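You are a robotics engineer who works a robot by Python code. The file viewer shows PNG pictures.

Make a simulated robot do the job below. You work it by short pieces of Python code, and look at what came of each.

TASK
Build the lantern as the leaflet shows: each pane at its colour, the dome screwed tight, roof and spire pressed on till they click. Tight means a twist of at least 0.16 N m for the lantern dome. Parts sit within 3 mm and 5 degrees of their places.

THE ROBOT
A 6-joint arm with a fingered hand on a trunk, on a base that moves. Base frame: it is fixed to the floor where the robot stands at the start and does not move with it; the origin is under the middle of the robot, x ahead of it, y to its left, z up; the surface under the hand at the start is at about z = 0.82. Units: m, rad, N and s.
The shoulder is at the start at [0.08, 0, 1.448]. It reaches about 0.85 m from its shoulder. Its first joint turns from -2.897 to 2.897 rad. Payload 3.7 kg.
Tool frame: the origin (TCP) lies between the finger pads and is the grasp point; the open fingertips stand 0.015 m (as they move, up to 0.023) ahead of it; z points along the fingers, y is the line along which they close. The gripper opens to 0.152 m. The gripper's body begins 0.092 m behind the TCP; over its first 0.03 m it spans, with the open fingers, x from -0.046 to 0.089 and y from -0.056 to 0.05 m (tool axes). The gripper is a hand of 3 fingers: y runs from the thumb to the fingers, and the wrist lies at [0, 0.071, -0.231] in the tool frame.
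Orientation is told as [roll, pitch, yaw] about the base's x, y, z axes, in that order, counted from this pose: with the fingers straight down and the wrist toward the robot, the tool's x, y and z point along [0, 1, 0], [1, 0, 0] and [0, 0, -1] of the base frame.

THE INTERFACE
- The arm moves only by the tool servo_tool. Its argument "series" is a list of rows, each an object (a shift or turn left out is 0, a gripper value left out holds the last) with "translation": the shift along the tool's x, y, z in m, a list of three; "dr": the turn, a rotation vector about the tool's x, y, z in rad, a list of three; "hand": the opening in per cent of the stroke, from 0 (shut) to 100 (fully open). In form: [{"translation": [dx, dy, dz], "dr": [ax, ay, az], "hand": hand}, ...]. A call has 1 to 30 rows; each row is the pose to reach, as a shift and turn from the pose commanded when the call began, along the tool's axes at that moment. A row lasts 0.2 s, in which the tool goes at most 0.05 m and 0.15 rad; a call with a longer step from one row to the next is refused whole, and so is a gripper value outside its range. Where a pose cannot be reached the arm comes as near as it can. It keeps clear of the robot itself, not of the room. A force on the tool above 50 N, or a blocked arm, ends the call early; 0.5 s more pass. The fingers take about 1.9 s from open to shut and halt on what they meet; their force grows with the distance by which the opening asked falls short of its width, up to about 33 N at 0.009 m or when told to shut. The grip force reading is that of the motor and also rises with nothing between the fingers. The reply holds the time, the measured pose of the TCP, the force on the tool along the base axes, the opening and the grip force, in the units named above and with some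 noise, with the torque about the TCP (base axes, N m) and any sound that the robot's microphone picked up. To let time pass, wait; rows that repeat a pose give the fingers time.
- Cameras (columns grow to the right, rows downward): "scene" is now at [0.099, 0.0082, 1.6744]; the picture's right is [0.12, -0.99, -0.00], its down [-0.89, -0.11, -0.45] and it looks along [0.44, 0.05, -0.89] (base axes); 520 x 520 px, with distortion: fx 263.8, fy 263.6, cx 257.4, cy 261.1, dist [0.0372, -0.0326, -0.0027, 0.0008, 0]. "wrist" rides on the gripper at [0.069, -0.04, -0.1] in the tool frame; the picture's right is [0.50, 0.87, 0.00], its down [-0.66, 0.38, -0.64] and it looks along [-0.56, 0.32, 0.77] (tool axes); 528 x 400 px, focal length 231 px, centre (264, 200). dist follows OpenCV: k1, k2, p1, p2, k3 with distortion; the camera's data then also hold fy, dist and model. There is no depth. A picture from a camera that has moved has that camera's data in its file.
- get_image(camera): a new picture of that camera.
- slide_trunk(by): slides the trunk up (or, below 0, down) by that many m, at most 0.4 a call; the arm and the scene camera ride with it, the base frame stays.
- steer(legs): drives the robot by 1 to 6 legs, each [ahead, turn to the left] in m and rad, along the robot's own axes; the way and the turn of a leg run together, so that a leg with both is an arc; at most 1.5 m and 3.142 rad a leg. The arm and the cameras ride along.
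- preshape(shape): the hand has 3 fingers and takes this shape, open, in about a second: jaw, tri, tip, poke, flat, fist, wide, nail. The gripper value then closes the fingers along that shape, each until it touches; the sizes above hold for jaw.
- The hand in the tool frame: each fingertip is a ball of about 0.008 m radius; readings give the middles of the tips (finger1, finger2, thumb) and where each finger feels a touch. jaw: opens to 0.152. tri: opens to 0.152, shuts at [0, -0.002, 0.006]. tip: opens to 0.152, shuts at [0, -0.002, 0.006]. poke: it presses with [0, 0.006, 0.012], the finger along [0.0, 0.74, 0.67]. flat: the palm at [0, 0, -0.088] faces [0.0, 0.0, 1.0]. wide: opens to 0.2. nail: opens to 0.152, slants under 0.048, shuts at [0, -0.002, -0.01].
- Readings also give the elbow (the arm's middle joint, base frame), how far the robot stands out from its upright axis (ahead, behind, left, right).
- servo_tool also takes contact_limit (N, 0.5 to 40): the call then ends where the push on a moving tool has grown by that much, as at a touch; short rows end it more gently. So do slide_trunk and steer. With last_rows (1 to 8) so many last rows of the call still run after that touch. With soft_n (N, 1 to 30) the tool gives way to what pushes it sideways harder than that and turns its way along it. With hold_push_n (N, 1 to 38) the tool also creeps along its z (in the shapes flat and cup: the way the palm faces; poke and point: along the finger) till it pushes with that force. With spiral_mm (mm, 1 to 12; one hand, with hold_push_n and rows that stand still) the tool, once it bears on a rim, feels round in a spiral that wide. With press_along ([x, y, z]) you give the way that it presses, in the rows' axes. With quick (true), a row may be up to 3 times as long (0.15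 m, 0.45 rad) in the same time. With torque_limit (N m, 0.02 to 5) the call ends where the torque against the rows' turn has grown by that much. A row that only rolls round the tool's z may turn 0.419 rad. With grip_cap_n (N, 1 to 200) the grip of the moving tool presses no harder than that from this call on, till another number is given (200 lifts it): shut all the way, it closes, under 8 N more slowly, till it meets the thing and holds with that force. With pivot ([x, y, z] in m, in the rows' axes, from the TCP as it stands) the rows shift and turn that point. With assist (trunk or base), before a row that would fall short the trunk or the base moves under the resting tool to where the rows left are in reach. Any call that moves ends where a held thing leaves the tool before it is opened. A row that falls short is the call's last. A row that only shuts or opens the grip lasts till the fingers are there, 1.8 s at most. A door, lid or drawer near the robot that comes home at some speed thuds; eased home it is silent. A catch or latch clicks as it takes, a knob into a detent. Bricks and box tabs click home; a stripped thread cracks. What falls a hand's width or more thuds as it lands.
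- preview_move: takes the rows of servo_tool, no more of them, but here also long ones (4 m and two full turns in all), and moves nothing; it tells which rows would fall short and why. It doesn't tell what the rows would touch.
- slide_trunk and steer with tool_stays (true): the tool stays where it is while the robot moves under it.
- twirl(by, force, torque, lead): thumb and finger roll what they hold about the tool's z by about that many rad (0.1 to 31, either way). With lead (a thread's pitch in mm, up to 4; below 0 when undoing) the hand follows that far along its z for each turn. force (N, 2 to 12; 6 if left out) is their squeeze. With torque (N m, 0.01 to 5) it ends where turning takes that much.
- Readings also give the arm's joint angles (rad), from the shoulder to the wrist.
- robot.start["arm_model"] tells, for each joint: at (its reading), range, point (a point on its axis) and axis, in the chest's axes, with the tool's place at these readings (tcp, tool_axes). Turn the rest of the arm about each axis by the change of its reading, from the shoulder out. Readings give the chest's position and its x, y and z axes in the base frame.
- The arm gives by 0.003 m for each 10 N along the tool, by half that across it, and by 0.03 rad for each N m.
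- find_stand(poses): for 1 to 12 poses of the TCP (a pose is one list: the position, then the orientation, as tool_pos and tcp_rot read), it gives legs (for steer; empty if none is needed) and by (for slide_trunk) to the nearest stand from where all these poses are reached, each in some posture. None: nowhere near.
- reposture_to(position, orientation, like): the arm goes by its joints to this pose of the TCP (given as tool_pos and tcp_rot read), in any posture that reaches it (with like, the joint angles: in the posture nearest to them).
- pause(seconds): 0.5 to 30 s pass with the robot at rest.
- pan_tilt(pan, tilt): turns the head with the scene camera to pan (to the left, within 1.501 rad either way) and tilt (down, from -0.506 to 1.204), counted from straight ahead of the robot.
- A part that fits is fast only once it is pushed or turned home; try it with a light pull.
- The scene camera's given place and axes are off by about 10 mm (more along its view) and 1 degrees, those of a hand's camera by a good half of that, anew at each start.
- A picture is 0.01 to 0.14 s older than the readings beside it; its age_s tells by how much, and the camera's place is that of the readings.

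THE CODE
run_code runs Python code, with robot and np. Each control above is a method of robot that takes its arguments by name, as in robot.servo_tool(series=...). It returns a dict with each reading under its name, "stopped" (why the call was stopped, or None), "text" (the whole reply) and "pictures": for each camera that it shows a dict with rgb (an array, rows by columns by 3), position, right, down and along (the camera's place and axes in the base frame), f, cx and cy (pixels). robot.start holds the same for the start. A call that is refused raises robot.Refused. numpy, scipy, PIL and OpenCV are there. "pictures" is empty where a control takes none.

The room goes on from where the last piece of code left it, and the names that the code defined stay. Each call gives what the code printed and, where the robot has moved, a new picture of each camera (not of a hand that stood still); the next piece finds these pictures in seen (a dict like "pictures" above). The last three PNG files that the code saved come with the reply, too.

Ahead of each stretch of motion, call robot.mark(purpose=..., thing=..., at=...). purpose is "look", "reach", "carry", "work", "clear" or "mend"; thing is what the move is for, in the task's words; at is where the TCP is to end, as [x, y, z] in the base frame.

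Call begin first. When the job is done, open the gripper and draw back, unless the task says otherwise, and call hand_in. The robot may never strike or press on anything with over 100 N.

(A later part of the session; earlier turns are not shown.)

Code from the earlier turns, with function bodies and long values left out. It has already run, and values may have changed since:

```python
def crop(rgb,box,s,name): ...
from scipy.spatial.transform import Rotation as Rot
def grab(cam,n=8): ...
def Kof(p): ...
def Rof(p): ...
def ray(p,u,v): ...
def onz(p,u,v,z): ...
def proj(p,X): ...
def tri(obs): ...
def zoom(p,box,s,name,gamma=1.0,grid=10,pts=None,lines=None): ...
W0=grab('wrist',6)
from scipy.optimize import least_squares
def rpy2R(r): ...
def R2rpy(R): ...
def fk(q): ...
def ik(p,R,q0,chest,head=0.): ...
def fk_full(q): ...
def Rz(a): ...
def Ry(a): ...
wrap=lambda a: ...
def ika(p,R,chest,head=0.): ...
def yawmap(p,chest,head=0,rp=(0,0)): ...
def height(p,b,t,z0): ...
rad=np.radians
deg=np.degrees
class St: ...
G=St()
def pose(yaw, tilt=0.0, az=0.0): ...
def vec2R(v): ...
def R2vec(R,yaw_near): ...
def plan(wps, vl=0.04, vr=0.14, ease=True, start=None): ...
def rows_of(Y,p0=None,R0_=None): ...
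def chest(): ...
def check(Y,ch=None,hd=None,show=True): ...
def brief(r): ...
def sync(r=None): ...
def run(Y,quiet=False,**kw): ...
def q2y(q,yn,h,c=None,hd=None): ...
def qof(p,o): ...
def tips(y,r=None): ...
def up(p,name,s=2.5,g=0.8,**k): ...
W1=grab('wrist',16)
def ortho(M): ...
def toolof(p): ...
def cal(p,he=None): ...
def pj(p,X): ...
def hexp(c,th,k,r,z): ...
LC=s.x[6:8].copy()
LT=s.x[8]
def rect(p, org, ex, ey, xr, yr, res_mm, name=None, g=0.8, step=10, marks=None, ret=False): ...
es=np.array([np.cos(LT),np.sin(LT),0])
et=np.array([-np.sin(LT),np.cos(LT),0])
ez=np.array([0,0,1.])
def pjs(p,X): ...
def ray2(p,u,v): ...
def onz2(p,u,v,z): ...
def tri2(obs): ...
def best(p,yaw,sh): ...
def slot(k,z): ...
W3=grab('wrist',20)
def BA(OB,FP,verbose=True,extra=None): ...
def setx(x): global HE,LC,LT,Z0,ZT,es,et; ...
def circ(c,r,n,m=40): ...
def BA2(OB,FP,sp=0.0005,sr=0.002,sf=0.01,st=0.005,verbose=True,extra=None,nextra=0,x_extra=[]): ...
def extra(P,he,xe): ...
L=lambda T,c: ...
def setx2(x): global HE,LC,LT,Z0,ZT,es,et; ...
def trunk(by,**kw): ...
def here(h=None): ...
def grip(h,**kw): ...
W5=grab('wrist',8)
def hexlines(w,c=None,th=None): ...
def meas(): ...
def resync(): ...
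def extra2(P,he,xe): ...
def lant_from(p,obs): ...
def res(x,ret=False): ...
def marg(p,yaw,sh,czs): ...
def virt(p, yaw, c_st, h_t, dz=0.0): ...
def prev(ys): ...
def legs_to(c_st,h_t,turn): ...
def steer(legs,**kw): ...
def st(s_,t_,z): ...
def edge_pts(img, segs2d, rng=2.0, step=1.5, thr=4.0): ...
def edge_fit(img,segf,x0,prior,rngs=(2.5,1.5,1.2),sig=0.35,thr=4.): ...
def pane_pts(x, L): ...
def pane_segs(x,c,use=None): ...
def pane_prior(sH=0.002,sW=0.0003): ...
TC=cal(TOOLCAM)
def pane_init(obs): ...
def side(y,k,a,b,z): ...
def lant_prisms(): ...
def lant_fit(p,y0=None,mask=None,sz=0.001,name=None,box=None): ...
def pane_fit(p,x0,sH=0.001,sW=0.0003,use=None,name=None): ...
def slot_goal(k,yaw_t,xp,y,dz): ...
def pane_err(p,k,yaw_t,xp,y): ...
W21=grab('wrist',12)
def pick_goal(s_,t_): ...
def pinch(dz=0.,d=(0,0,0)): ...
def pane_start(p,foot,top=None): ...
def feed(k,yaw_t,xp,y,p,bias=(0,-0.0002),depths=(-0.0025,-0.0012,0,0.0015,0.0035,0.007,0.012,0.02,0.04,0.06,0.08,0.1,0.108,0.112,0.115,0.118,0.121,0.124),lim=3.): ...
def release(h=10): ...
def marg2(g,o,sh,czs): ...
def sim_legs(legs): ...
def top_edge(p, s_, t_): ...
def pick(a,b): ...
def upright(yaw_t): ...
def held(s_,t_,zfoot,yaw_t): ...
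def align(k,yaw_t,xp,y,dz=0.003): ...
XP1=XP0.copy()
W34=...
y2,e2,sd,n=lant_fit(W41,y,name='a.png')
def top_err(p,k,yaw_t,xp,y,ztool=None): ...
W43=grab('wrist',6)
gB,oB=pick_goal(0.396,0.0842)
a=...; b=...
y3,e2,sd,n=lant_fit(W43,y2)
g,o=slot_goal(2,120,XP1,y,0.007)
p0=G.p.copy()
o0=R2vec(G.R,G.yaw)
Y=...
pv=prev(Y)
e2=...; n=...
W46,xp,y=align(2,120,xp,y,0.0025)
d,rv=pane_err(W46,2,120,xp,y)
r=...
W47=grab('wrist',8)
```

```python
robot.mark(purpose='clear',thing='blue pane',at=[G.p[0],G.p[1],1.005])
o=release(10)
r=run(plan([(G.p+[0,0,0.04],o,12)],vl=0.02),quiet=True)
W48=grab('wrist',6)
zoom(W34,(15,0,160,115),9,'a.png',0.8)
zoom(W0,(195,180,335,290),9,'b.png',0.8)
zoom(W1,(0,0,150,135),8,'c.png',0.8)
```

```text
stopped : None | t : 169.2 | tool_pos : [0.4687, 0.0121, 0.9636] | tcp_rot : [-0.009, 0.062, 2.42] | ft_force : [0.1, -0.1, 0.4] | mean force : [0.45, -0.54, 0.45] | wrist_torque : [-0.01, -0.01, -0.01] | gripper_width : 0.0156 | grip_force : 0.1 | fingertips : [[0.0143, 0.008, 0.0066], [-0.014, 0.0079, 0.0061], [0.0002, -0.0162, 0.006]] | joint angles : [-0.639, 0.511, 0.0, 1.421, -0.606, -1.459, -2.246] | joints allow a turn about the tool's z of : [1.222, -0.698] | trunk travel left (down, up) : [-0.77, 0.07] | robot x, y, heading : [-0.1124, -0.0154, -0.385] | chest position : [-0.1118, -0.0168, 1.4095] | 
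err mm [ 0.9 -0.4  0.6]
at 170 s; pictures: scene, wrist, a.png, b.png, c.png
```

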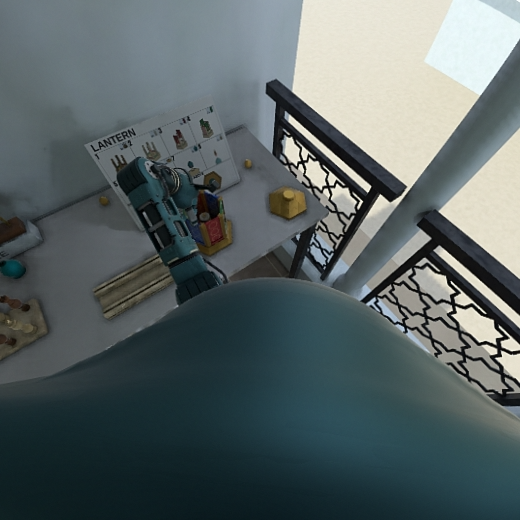

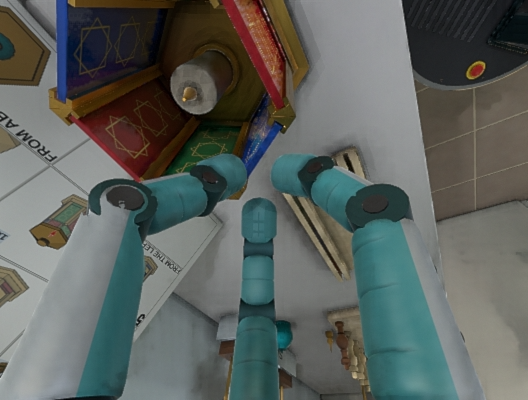

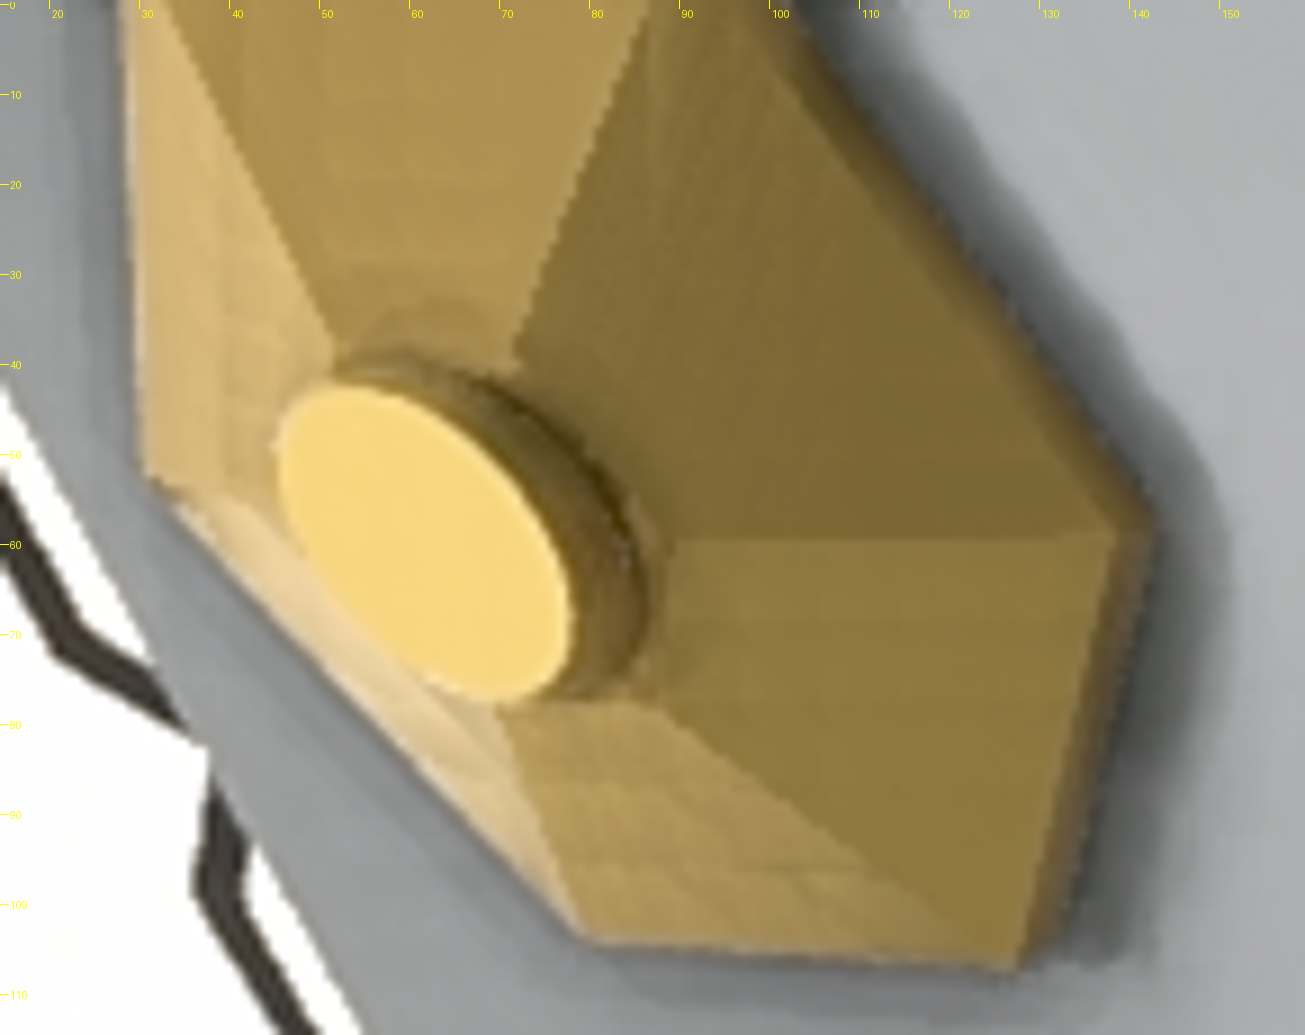

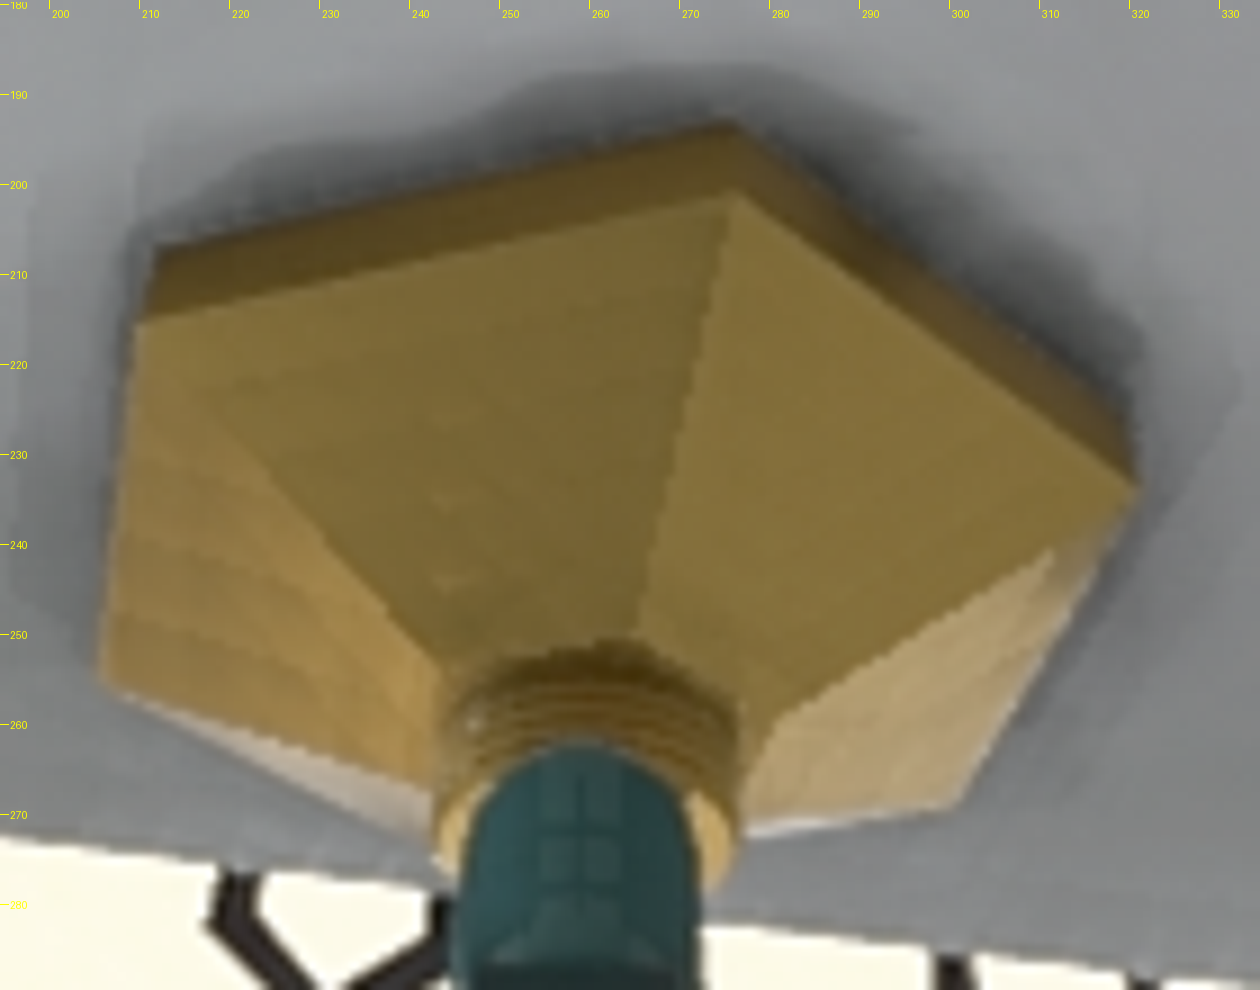

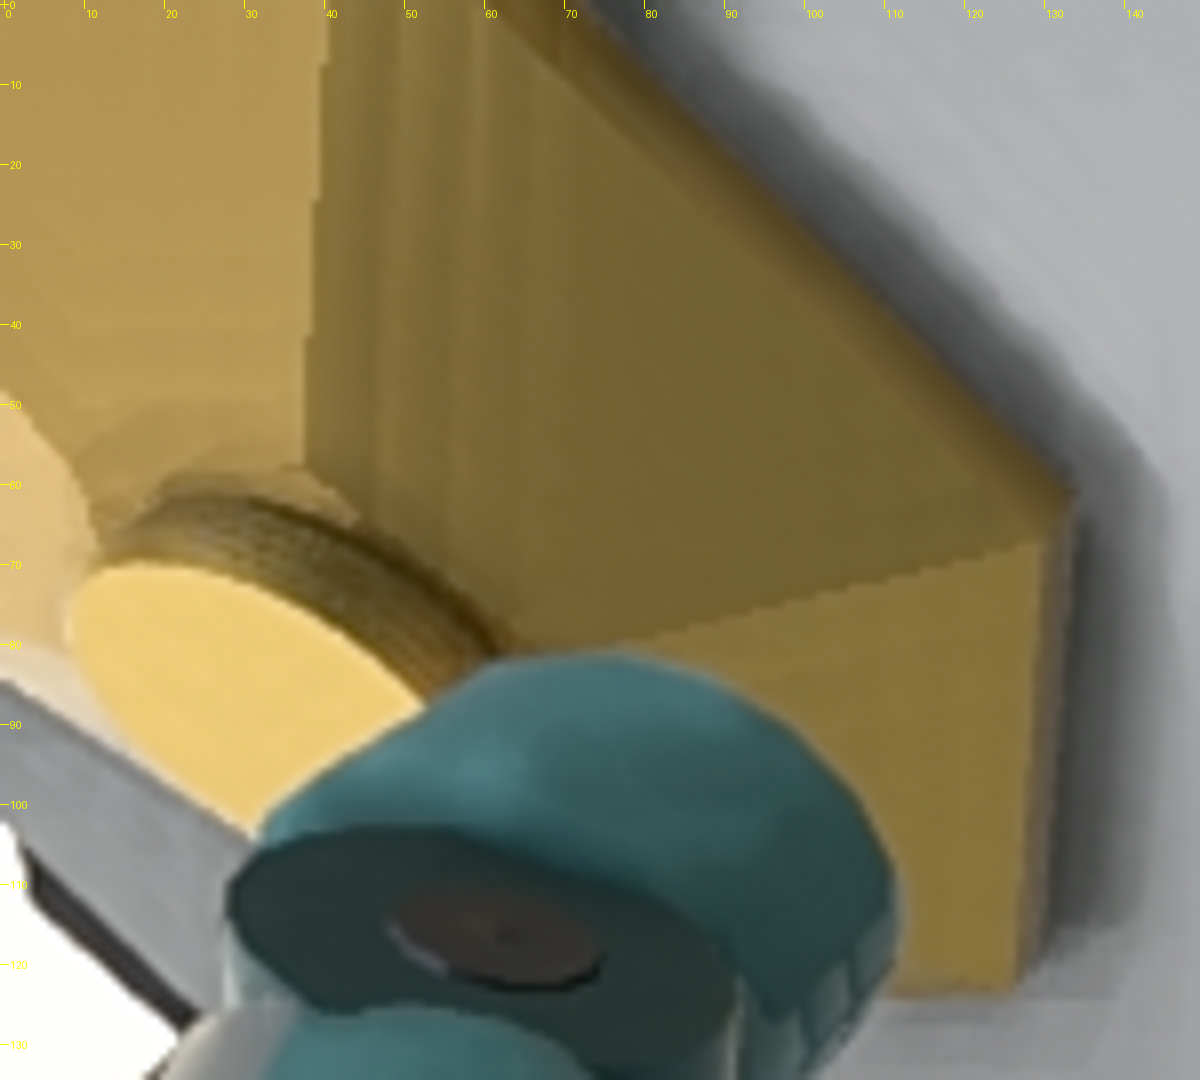

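```python
# hexagon corner k at 30+60k deg in the table frame
RO=[(W34,'t',1,138.5,59.3),(W34,'t',0,127.3,107.3),(W34,'t',5,79.5,103.5),(W34,'t',4,30.3,52.5),(W34,'b',1,143.3,57),(W34,'s',1,89.5,59.5),(W34,'s',2,71.3,39),
    (W0,'t',1,276,200.5),(W0,'b',1,276,192.7),(W0,'t',2,209.5,215.5),(W0,'b',2,212,207.3),(W0,'t',0,321.3,233.5),(W0,'t',3,205.3,255),(W0,'t',5,301,269),(W0,'s',0,280.7,259.5),
    (W1,'t',1,129.7,66.8),(W1,'b',1,134,60.5),(W1,'t',0,126.3,124),(W1,'s',2,37.5,57.5)]
NK=[(W34,45.3,51),(W34,53,42.3),(W34,66,47.5),(W34,77.8,68),(W34,69,77.5),(W34,52,65.5),(W0,242.8,274),(W0,276,273.5),(W0,249,266.7),(W0,270.5,267.3),(W1,8,77.5),(W1,19,69.5),(W1,40,77.5),(W1,20,96)]
def res(v):
    o=[]
    for p,n,k,u,vv in RO:
        r_,z={'t':(v[3],v[4]),'b':(v[3],v[5]),'s':(v[6],v[7])}[n]; o+=list(pj(cal(p),hexp(v[:2],v[2],k,r_,z))[0]-[u,vv])
    for p,u,vv in NK: o.append(np.min(np.linalg.norm(pj(cal(p),circ([v[0],v[1],v[9]],v[8],ez,600))-[u,vv],axis=1))*np.sign(np.linalg.norm(onz2(cal(p),u,vv,v[9])[:2]-v[:2])-v[8]))
    return o
s=least_squares(res,[0.56,-0.33,LT,0.07,0.837,0.827,0.022,0.87,0.018,0.885],x_scale=0.001,diff_step=1e-4); RF=s.x; print(RF,deg(RF[2]),np.round(s.fun,1)); print('s,t',RF[:2]@es[:2],RF[:2]@et[:2])
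zoom(W5,(180,305,245,390),12,'a.png',0.6); zoom(W21,(0,110,85,185),12,'b.png',0.6); zoom(W3,(285,280,385,330),12,'c.png',0.6)
```

```text
[ 0.5685 -0.3396  0.3045  0.0772  0.8317  0.8179  0.0255  0.8579  0.0187  0.8723] 17.444305393916114 [ 0.3 -0.1  0.4  0.1  0.5  0.7  0.8  0.4  0.4  0.6  0.1  0.7  0.5 -0.1 -0.3  0.1 -0.7 -0.3 -0.3 -0.1 -0.5 -0.3 -0.3  0.4 -0.5  0.4 -0.9 -0.1 -0.3 -0.  -0.1
  0.3 -0.1  0.7 -0.7 -0.1 -0.5  0.1  0.4  0.6  0.4 -0.4  0.1 -0.6  0.   0.4 -0.5 -0.2 -0.5  0.1 -0.1 -0.2]
s,t 0.4274798707973326 -0.5057212766645236
at 170 s; pictures: a.png, b.png, c.png
```

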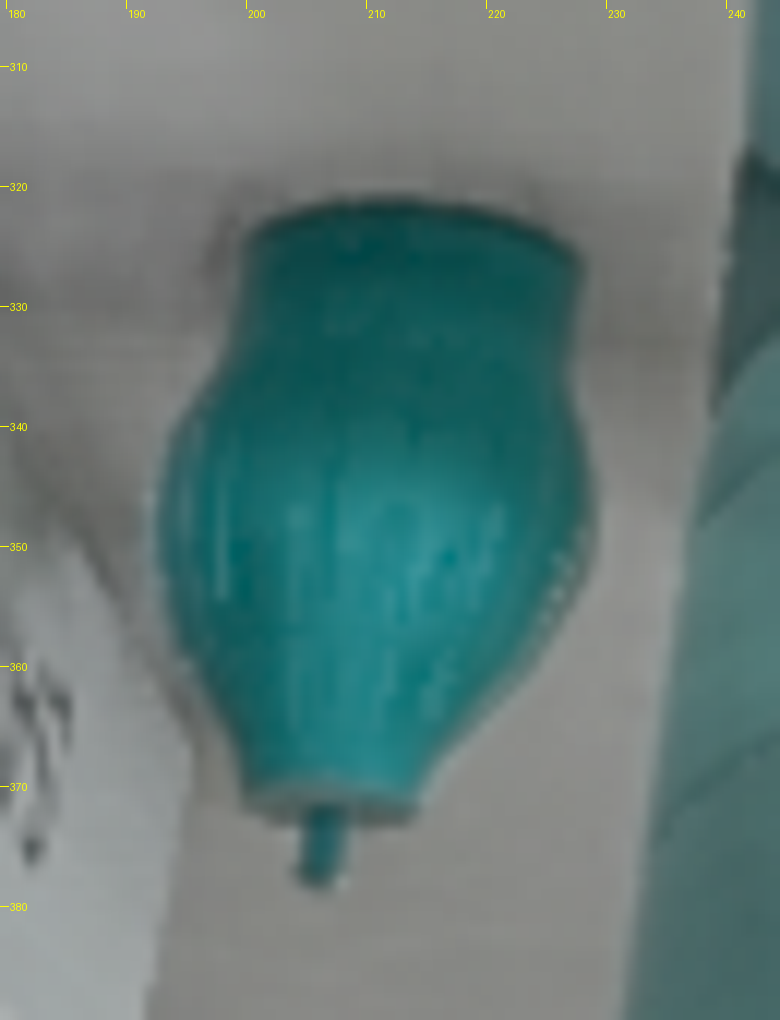

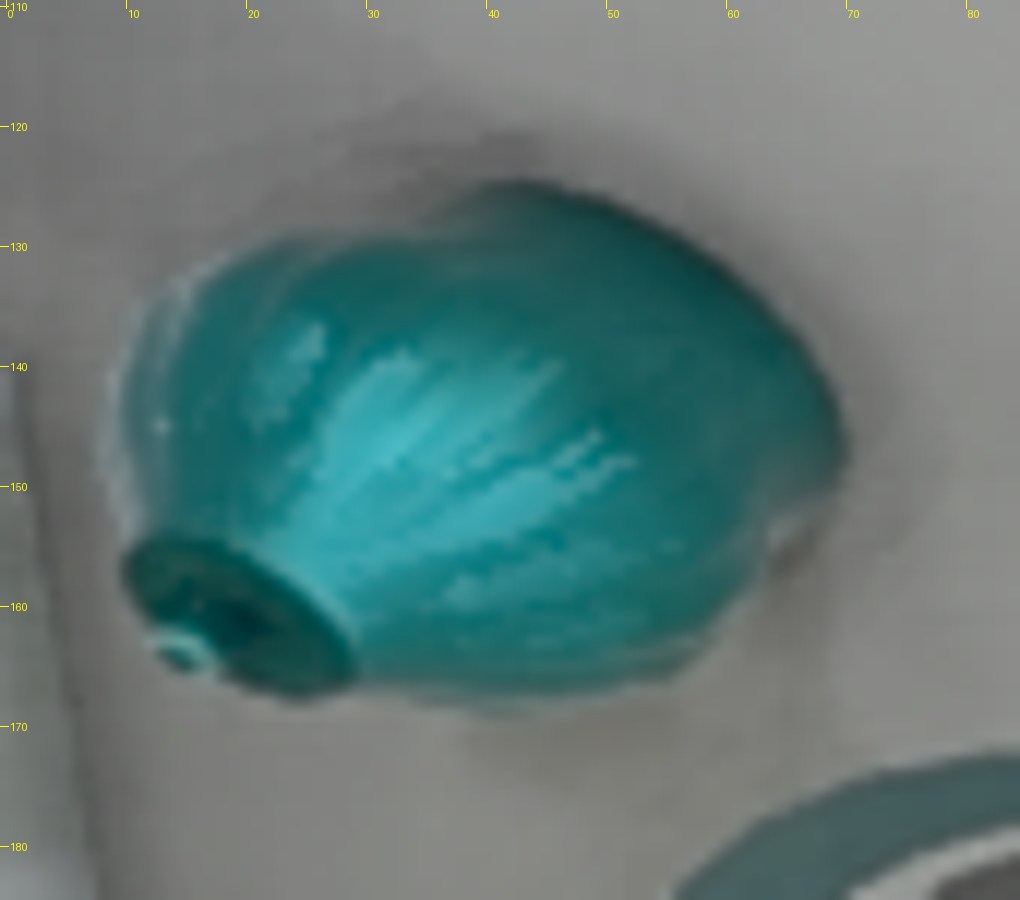

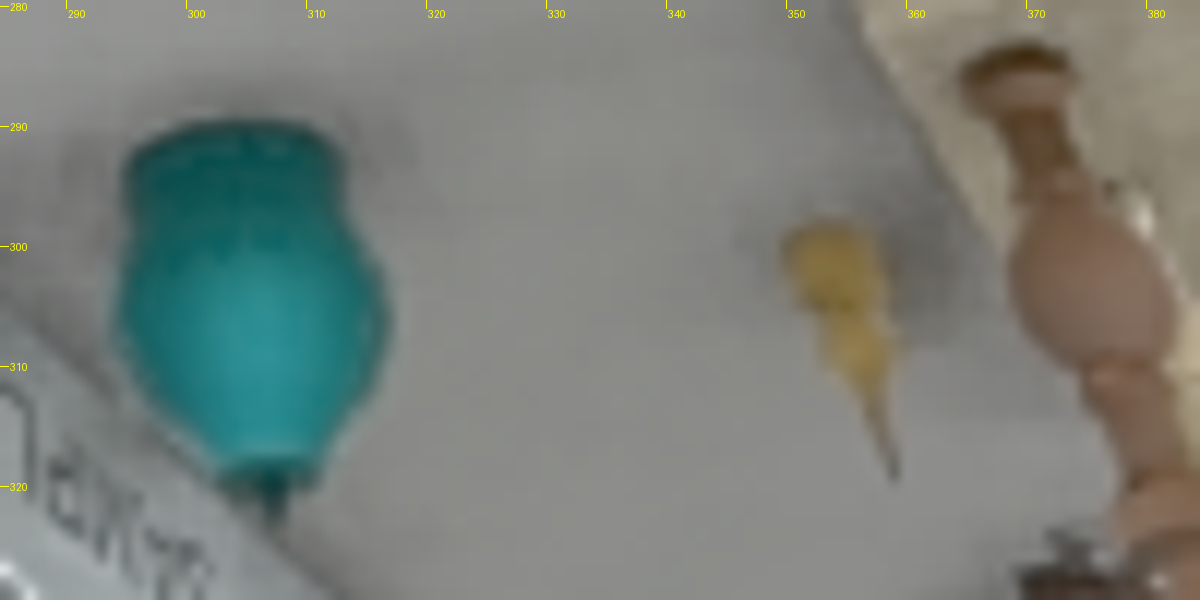

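```python
RC0=np.array([0.566,-0.334,0])
robot.mark(purpose='reach',thing='roof',at=[0.566,-0.334,0.879])
r=steer([[0.12,0.]]); resync()
yr=17.6+120
Y=plan([(st(0.47,-0.36,1.0),yr,35),(RC0+[0,0,0.965],yr,55)]); print(check(Y,show=False)); pv=prev(Y); print(pv)
check(np.array([np.r_[RC0[:2],0.877,yr,0,0,0],np.r_[LC,1.04,yr,0,0,0],np.r_[LC,1.0,yr,0,0,0]]))
if 'every row' in pv:
    r=run(Y); W49=grab('wrist',16); up(W49,'a.png')
```

```text
t: 171.8
tool_pos: [0.5802, -0.0327, 1.0025]
tcp_rot: [-0.01, 0.061, 2.42]
ft_force: [0.0, -0.8, -0.8]
wrist_torque: [0.03, 0.03, 0.02]
gripper_width: 0.0159
grip_force: 0.1
shape: jaw
fingertips: [[0.0143, 0.008, 0.0066], [-0.014, 0.0079, 0.0061], [0.0003, -0.017, 0.0066]]
joint angles: [-0.641, 0.546, 0.0, 1.513, -0.602, -1.564, -2.318]
elbow: [0.2724, -0.0366, 1.1342]
trunk travel left (down, up): [-0.77, 0.07]
robot x, y, heading: [0.0, -0.0612, -0.386]
stands out: [0.588, 0.268, 0.328, 0.304]
chest position: [0.0013, -0.0615, 1.4097]
chest axes: [[0.9255, -0.3787, -0.0022], [0.3787, 0.9255, -0.0001], [0.0021, -0.0007, 1.0]]
head pan, tilt: [0.12, 1.107]
centre s,t -0.01872941152379237 -0.05859308102474586 heading_t -41.1911507015759 shoulder s,t 0.04147191920492604 -0.11127894040362916
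0.18568482142621878
every row is in reach

[  0.566  -0.334   0.877 137.6     0.      0.      0.   ] (array([ 0.03,  0.59,  0.  ,  0.97, -0.26, -0.91, -2.73]), np.float64(0.27))
[  0.515  -0.029   1.04  137.6     0.      0.      0.   ] (array([-0.67,  0.47,  0.  ,  1.84, -0.6 , -1.84, -2.43]), np.float64(0.17))
[  0.515  -0.029   1.    137.6     0.      0.      0.   ] (array([-0.67,  0.41,  0.  ,  1.77, -0.59, -1.73, -2.35]), np.float64(0.28))
stopped : None | t : 174.2 | tool_pos : [0.5646, -0.3355, 0.9682] | tcp_rot : [0.001, 0.004, 2.403] | ft_force : [0.3, 0.2, 0.1] | wrist_torque : [-0.01, 0.03, 0.01] | gripper_width : 0.0812 | grip_force : 0.1 | fingertips : [[0.0424, 0.0239, 0.0073], [-0.0417, 0.024, 0.0054], [0.0, -0.0486, 0.0056]] | joint angles : [0.031, 0.6, 0.0, 1.293, -0.216, -1.227, -2.82] | joints allow a turn about the tool's z of : [1.396, -0.175] | trunk travel left (down, up) : [-0.77, 0.07] | robot x, y, heading : [-0.0001, -0.0612, -0.384] | chest position : [-0.0017, -0.0621, 1.4101] | 
err mm [-1.4 -1.5  3.2]
at 174 s; pictures: scene, wrist, a.png
```

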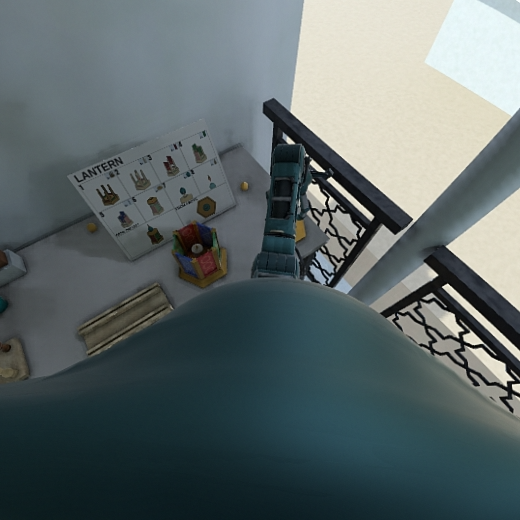

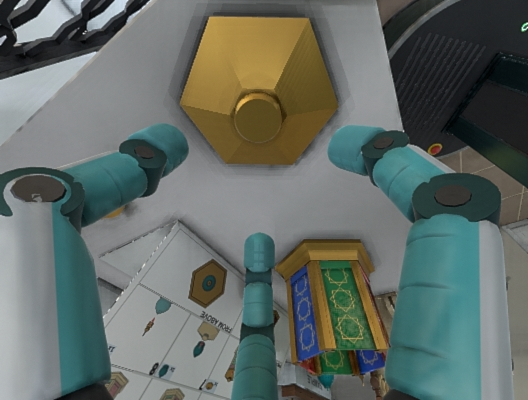

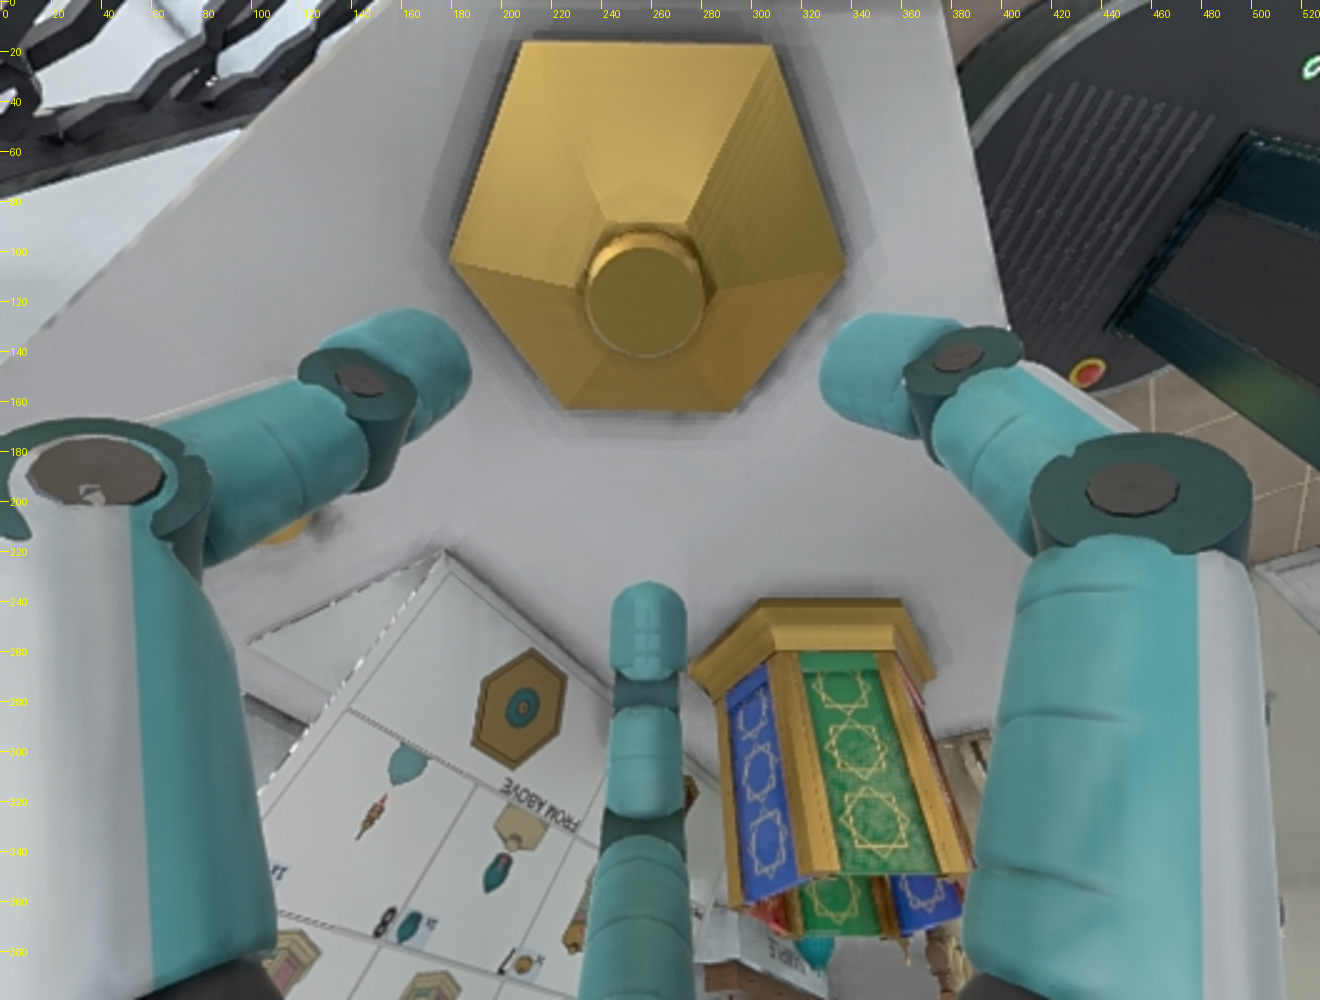

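```python
RO+=[(W49,'t',4,208.5,15.7),(W49,'t',3,308.5,17.3),(W49,'t',2,337.7,106.5),(W49,'t',1,293.5,164.2),(W49,'t',0,226,162.7),(W49,'t',5,179.2,103.7),(W49,'s',4,241.5,88),(W49,'s',3,273.5,88.5),(W49,'s',2,286,114.5)]
NK+=[(W49,234.3,119),(W49,281.7,120),(W49,258,142),(W49,258,98.3)]
s=least_squares(res,RF,x_scale=0.001,diff_step=1e-4); RF=s.x; print(RF,deg(RF[2]),np.round(s.fun,1))
def roof_lines(w,v): return [pj(w,np.array([hexp(v[:2],v[2],k,r_,z) for k in range(7)])) for r_,z in ((v[3],v[4]),(v[6],v[7]))]+[pj(w,circ([v[0],v[1],v[9]],v[8],ez))]
zoom(W49,(170,5,345,175),7,'a.png',0.8,lines=roof_lines(cal(W49),RF))
zoom(W49,(270,230,400,385),7,'b.png',0.8)
```

```text
[ 0.5672 -0.3378  0.3058  0.0765  0.8338  0.8199  0.0252  0.8598  0.0188  0.8743] 17.521238905772748 [ 0.3 -0.5  0.5 -0.3  0.8  0.3  1.2  0.2  0.5  0.2  0.3  0.3  0.7 -0.3 -0.7  0.3 -1.  -0.2 -0.6  0.1 -0.8 -0.2 -0.4  0.6 -0.7  0.7 -1.   0.1 -0.6  0.3  0.2
  0.4  0.2  0.7 -0.3 -0.1  0.   0.4  0.4  0.2 -0.6  0.2  0.6 -0.6 -1.5  0.2 -0.7  0.6 -0.3 -0.4  0.6 -0.2 -0.4 -0.2  0.6  0.8  0.3  0.1 -0.1 -0.8  0.2 -0.5
 -0.5  0.4 -0.2  0.2 -0.5  0.1 -0.2 -0.3  0.2  1.8 -0.2 -0.6]
at 174 s; pictures: a.png, b.png
```

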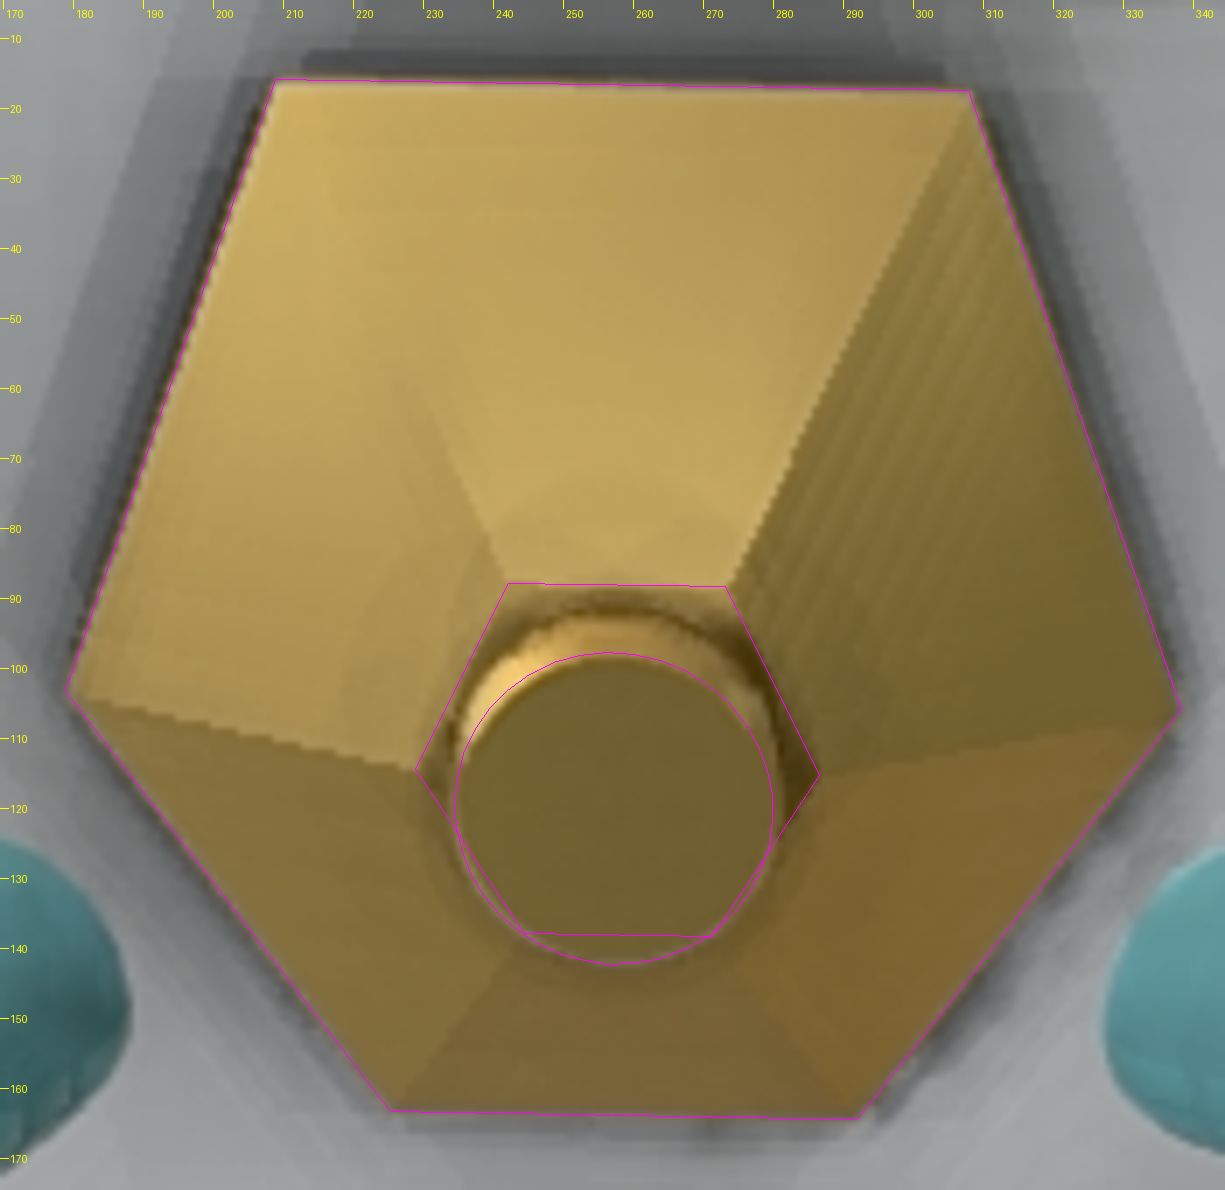

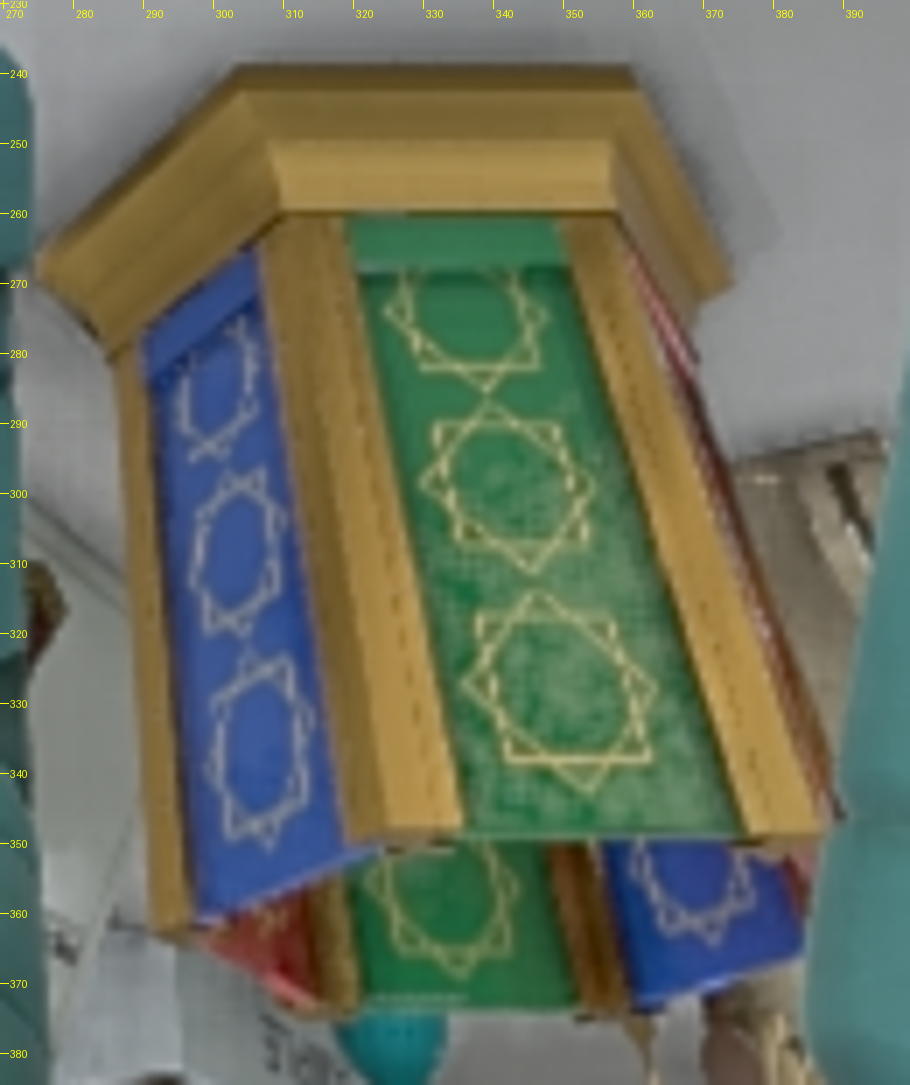

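```python
resync(); yr=deg(RF[2])+120
g=np.r_[RF[:2]+[0.0003,-0.0002],0.8748]-0.001*pose(yr)[:,1]
Y=plan([(g+[0,0,0.035],yr,45),(g,yr,36)],vl=0.025); print(check(Y,show=False))
r=run(Y)
W50=grab('wrist',8); zoom(W50,(120,20,400,300),4.5,'a.png',0.8,lines=roof_lines(cal(W50),RF)); print(toolof(W50)[0]-g)
```

```text
0.19425642579033386
stopped : None | t : 175.9 | tool_pos : [0.5667, -0.3389, 0.876] | tcp_rot : [0.0, 0.0, 2.399] | ft_force : [-0.3, -0.5, 0.4] | wrist_torque : [0.0, 0.01, 0.04] | gripper_width : 0.0529 | grip_force : 0.0 | fingertips : [[0.027, 0.0161, 0.0052], [-0.0283, 0.0158, 0.0051], [-0.0012, -0.0329, 0.0053]] | joint angles : [0.037, 0.613, 0.0, 0.923, -0.265, -0.88, -2.723] | joints allow a turn about the tool's z of : [0.698, -0.175] | trunk travel left (down, up) : [-0.77, 0.07] | robot x, y, heading : [-0.0001, -0.0612, -0.384] | chest position : [-0.0017, -0.062, 1.4101] | 
err mm [-1.5 -0.2  1.2]
[-0.0031  0.0003  0.0006]
at 176 s; pictures: scene, wrist, a.png
```

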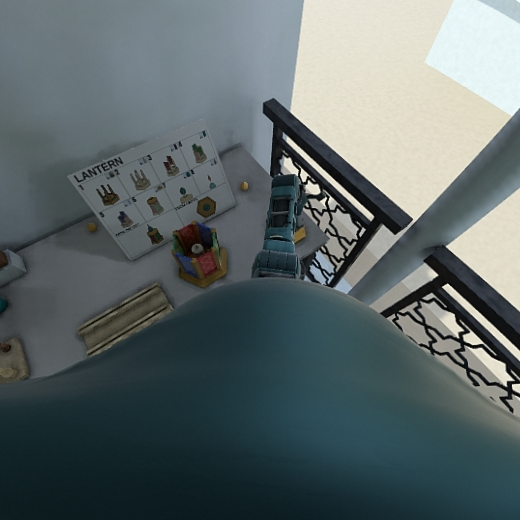

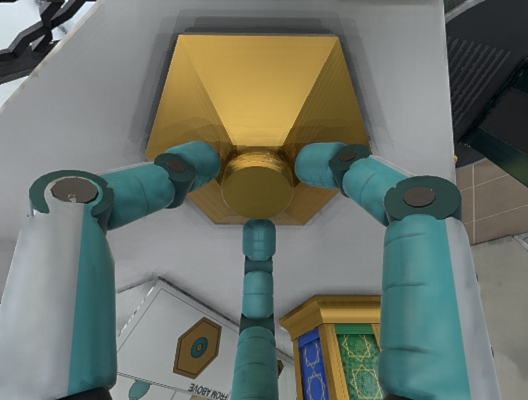

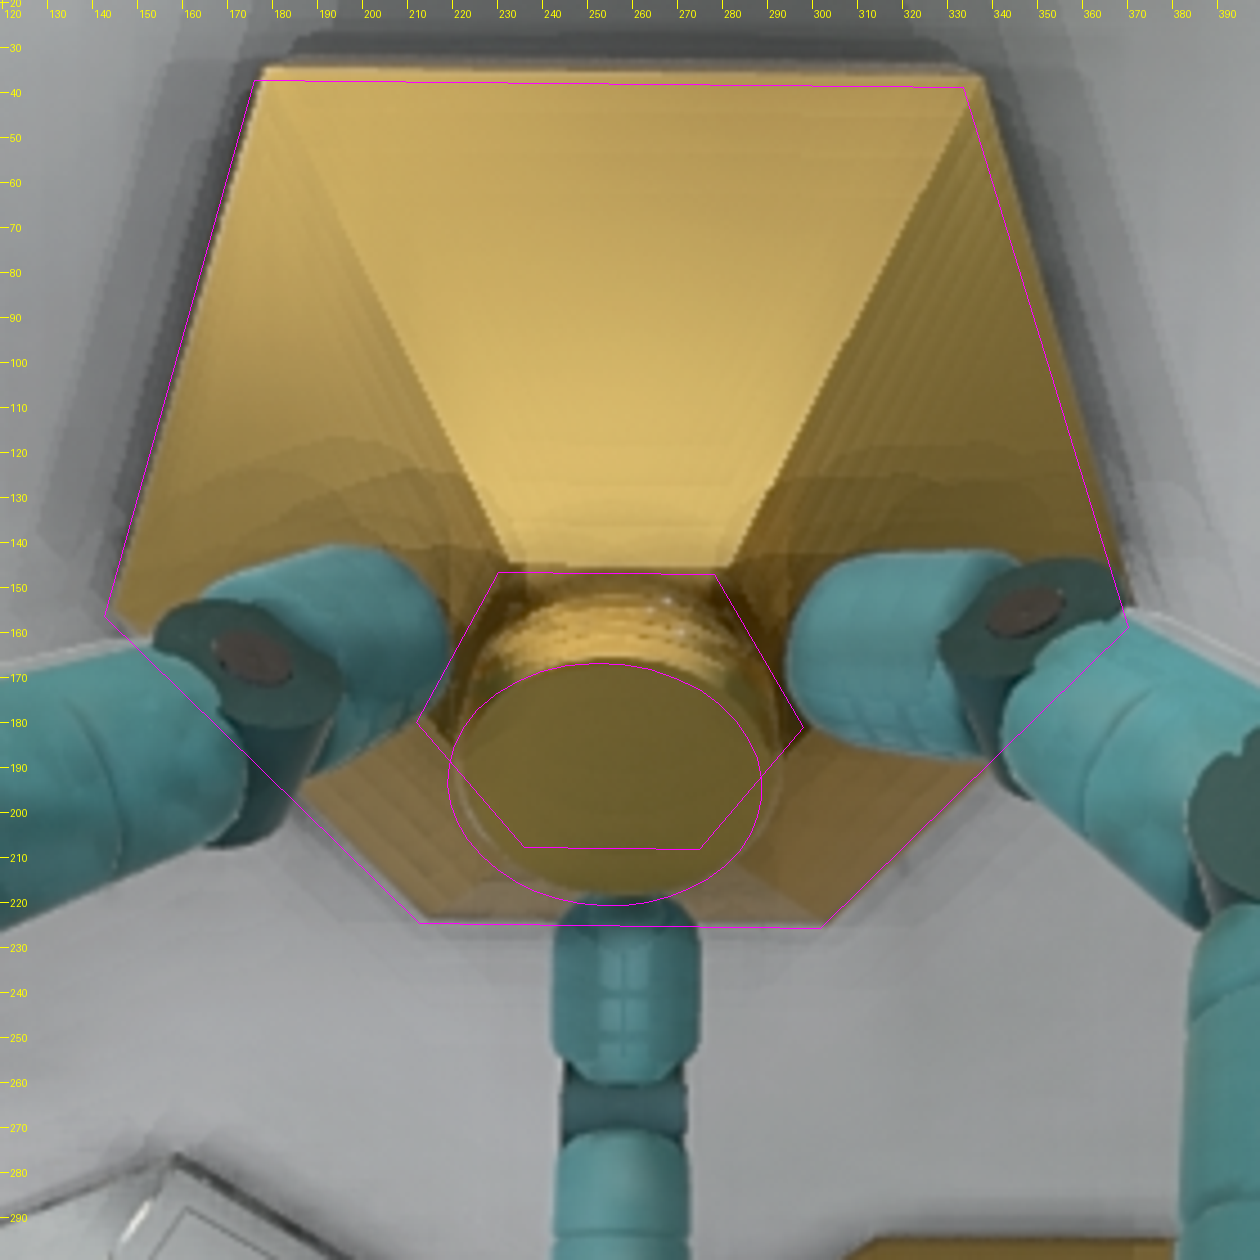

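```python
# roof frame in the tool: origin = eave's bottom centre, z down, flats facing tool y
def roof_pts(x,L):
    Pp=np.array([[r_*np.cos(rad(60*k)),r_*np.sin(rad(60*k)),-h] for k,r_,h in L]); return Pp@Rot.from_rotvec(x[3:6]).as_matrix().T+x[:3]
RE,RS_=0.0765,0.0252
def lerp(a,b,f): return a+(b-a)*f
def roof_segs(x):
    E=roof_pts(x,[(k,RE,0.014) for k in range(6)]);S=roof_pts(x,[(k,RS_,0.040) for k in range(6)])
    L=[(E[5],E[0],.05,.95),(E[0],E[1],.05,.85),(E[5],E[4],.05,.85),(E[5],S[5],.6,.95),(E[0],S[0],.25,.95),(S[5],S[0],.1,.9),(E[2],E[3],.03,.25),(E[2],E[3],.75,.97),(E[2],E[1],.05,.3),(E[3],E[4],.05,.25)]
    return [pj(TC,np.array([lerp(a,b,f0),lerp(a,b,f1)])) for a,b,f0,f1 in L]
def roof_fit(p,x0,st_=0.05,name=None,rngs=(4,2,1.5)):
    x,Q,e,sd=edge_fit(p['rgb'],roof_segs,x0,lambda v:np.r_[v[3:5]/st_],rngs=rngs)
    if name: zoom(p,(120,10,400,260),4.5,name,0.8,lines=roof_segs(x))
    return x,e,sd
xr,e,sd=roof_fit(W50,[0.001,0,0.055,0,0,0],0.003,'a.png'); print(xr,e,sd)
nk=roof_pts(xr,[(0,0,0.048)])[0]; print('neck',nk)
d=G.R@[nk[0],nk[1]-0.001,nk[2]-0.006]; print(d)
if np.linalg.norm(d)<0.005:
    p=G.p+d; o=R2vec(G.R,G.yaw)
    r=run(np.array([np.r_[p,o,32],np.r_[p,o,0]]),grip_cap_n=22)
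    if r['grip_force']<17: r=grip(0)
    W51=grab('wrist',8); xr,e,sd=roof_fit(W51,xr,0.05,'b.png'); print(xr,e,sd)
```

```text
[-0.     -0.0005  0.0552  0.0027  0.0022  0.0015] 0.07020897345713754 [0.0001 0.     0.0001 0.0019 0.0014 0.0014]
neck [-0.0002 -0.0004  0.0072]
[ 0.0011 -0.0008 -0.0012]
stopped : None | t : 177.3 | tool_pos : [0.5685, -0.3387, 0.8743] | tcp_rot : [0.0, -0.002, 2.399] | ft_force : [1.9, 0.0, 0.2] | wrist_torque : [0.06, 0.03, 0.01] | gripper_width : 0.0349 | grip_force : 15.8 | fingertips : [[0.0222, 0.0129, 0.0065], [-0.022, 0.0137, 0.0058], [0.0002, -0.024, 0.0062]] | touch : [[0.0183, 0.0106, 0.0069], [-0.0181, 0.0112, 0.0068], [-0.0004, -0.0184, 0.006]] | joint angles : [0.035, 0.62, 0.0, 0.904, -0.267, -0.869, -2.719] | joints allow a turn about the tool's z of : [0.698, -0.175] | trunk travel left (down, up) : [-0.77, 0.07] | robot x, y, heading : [-0.0001, -0.0612, -0.384] | chest position : [-0.0016, -0.0623, 1.4101] | 
err mm [-0.8  0.8  0.7]
stopped : None | t : 177.6 | tool_pos : [0.5684, -0.3387, 0.8743] | tcp_rot : [0.0, -0.002, 2.399] | ft_force : [1.0, 0.2, 0.5] | mean force : [0.52, -0.61, -0.11] | wrist_torque : [0.03, 0.03, 0.03] | gripper_width : 0.0349 | grip_force : 15.4 | fingertips : [[0.0222, 0.0129, 0.0065], [-0.022, 0.0137, 0.0058], [0.0002, -0.024, 0.0062]] | touch : [[0.019, 0.0116, 0.0073], [-0.0185, 0.0094, 0.0077], [0.0004, -0.0181, 0.0061]] | joint angles : [0.037, 0.621, 0.0, 0.902, -0.267, -0.869, -2.719] | joints allow a turn about the tool's z of : [0.698, -0.175] | trunk travel left (down, up) : [-0.77, 0.07] | robot x, y, heading : [-0.0001, -0.0612, -0.384] | chest position : [-0.0015, -0.0622, 1.4101] | 
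err mm [-0.9  0.8  0.7]
[0.0007 0.0012 0.0536 0.0036 0.0043 0.0047] 0.06561843438458921 [0.0001 0.     0.0001 0.0021 0.0015 0.0014]
at 178 s; pictures: scene, wrist, a.png, b.png
```

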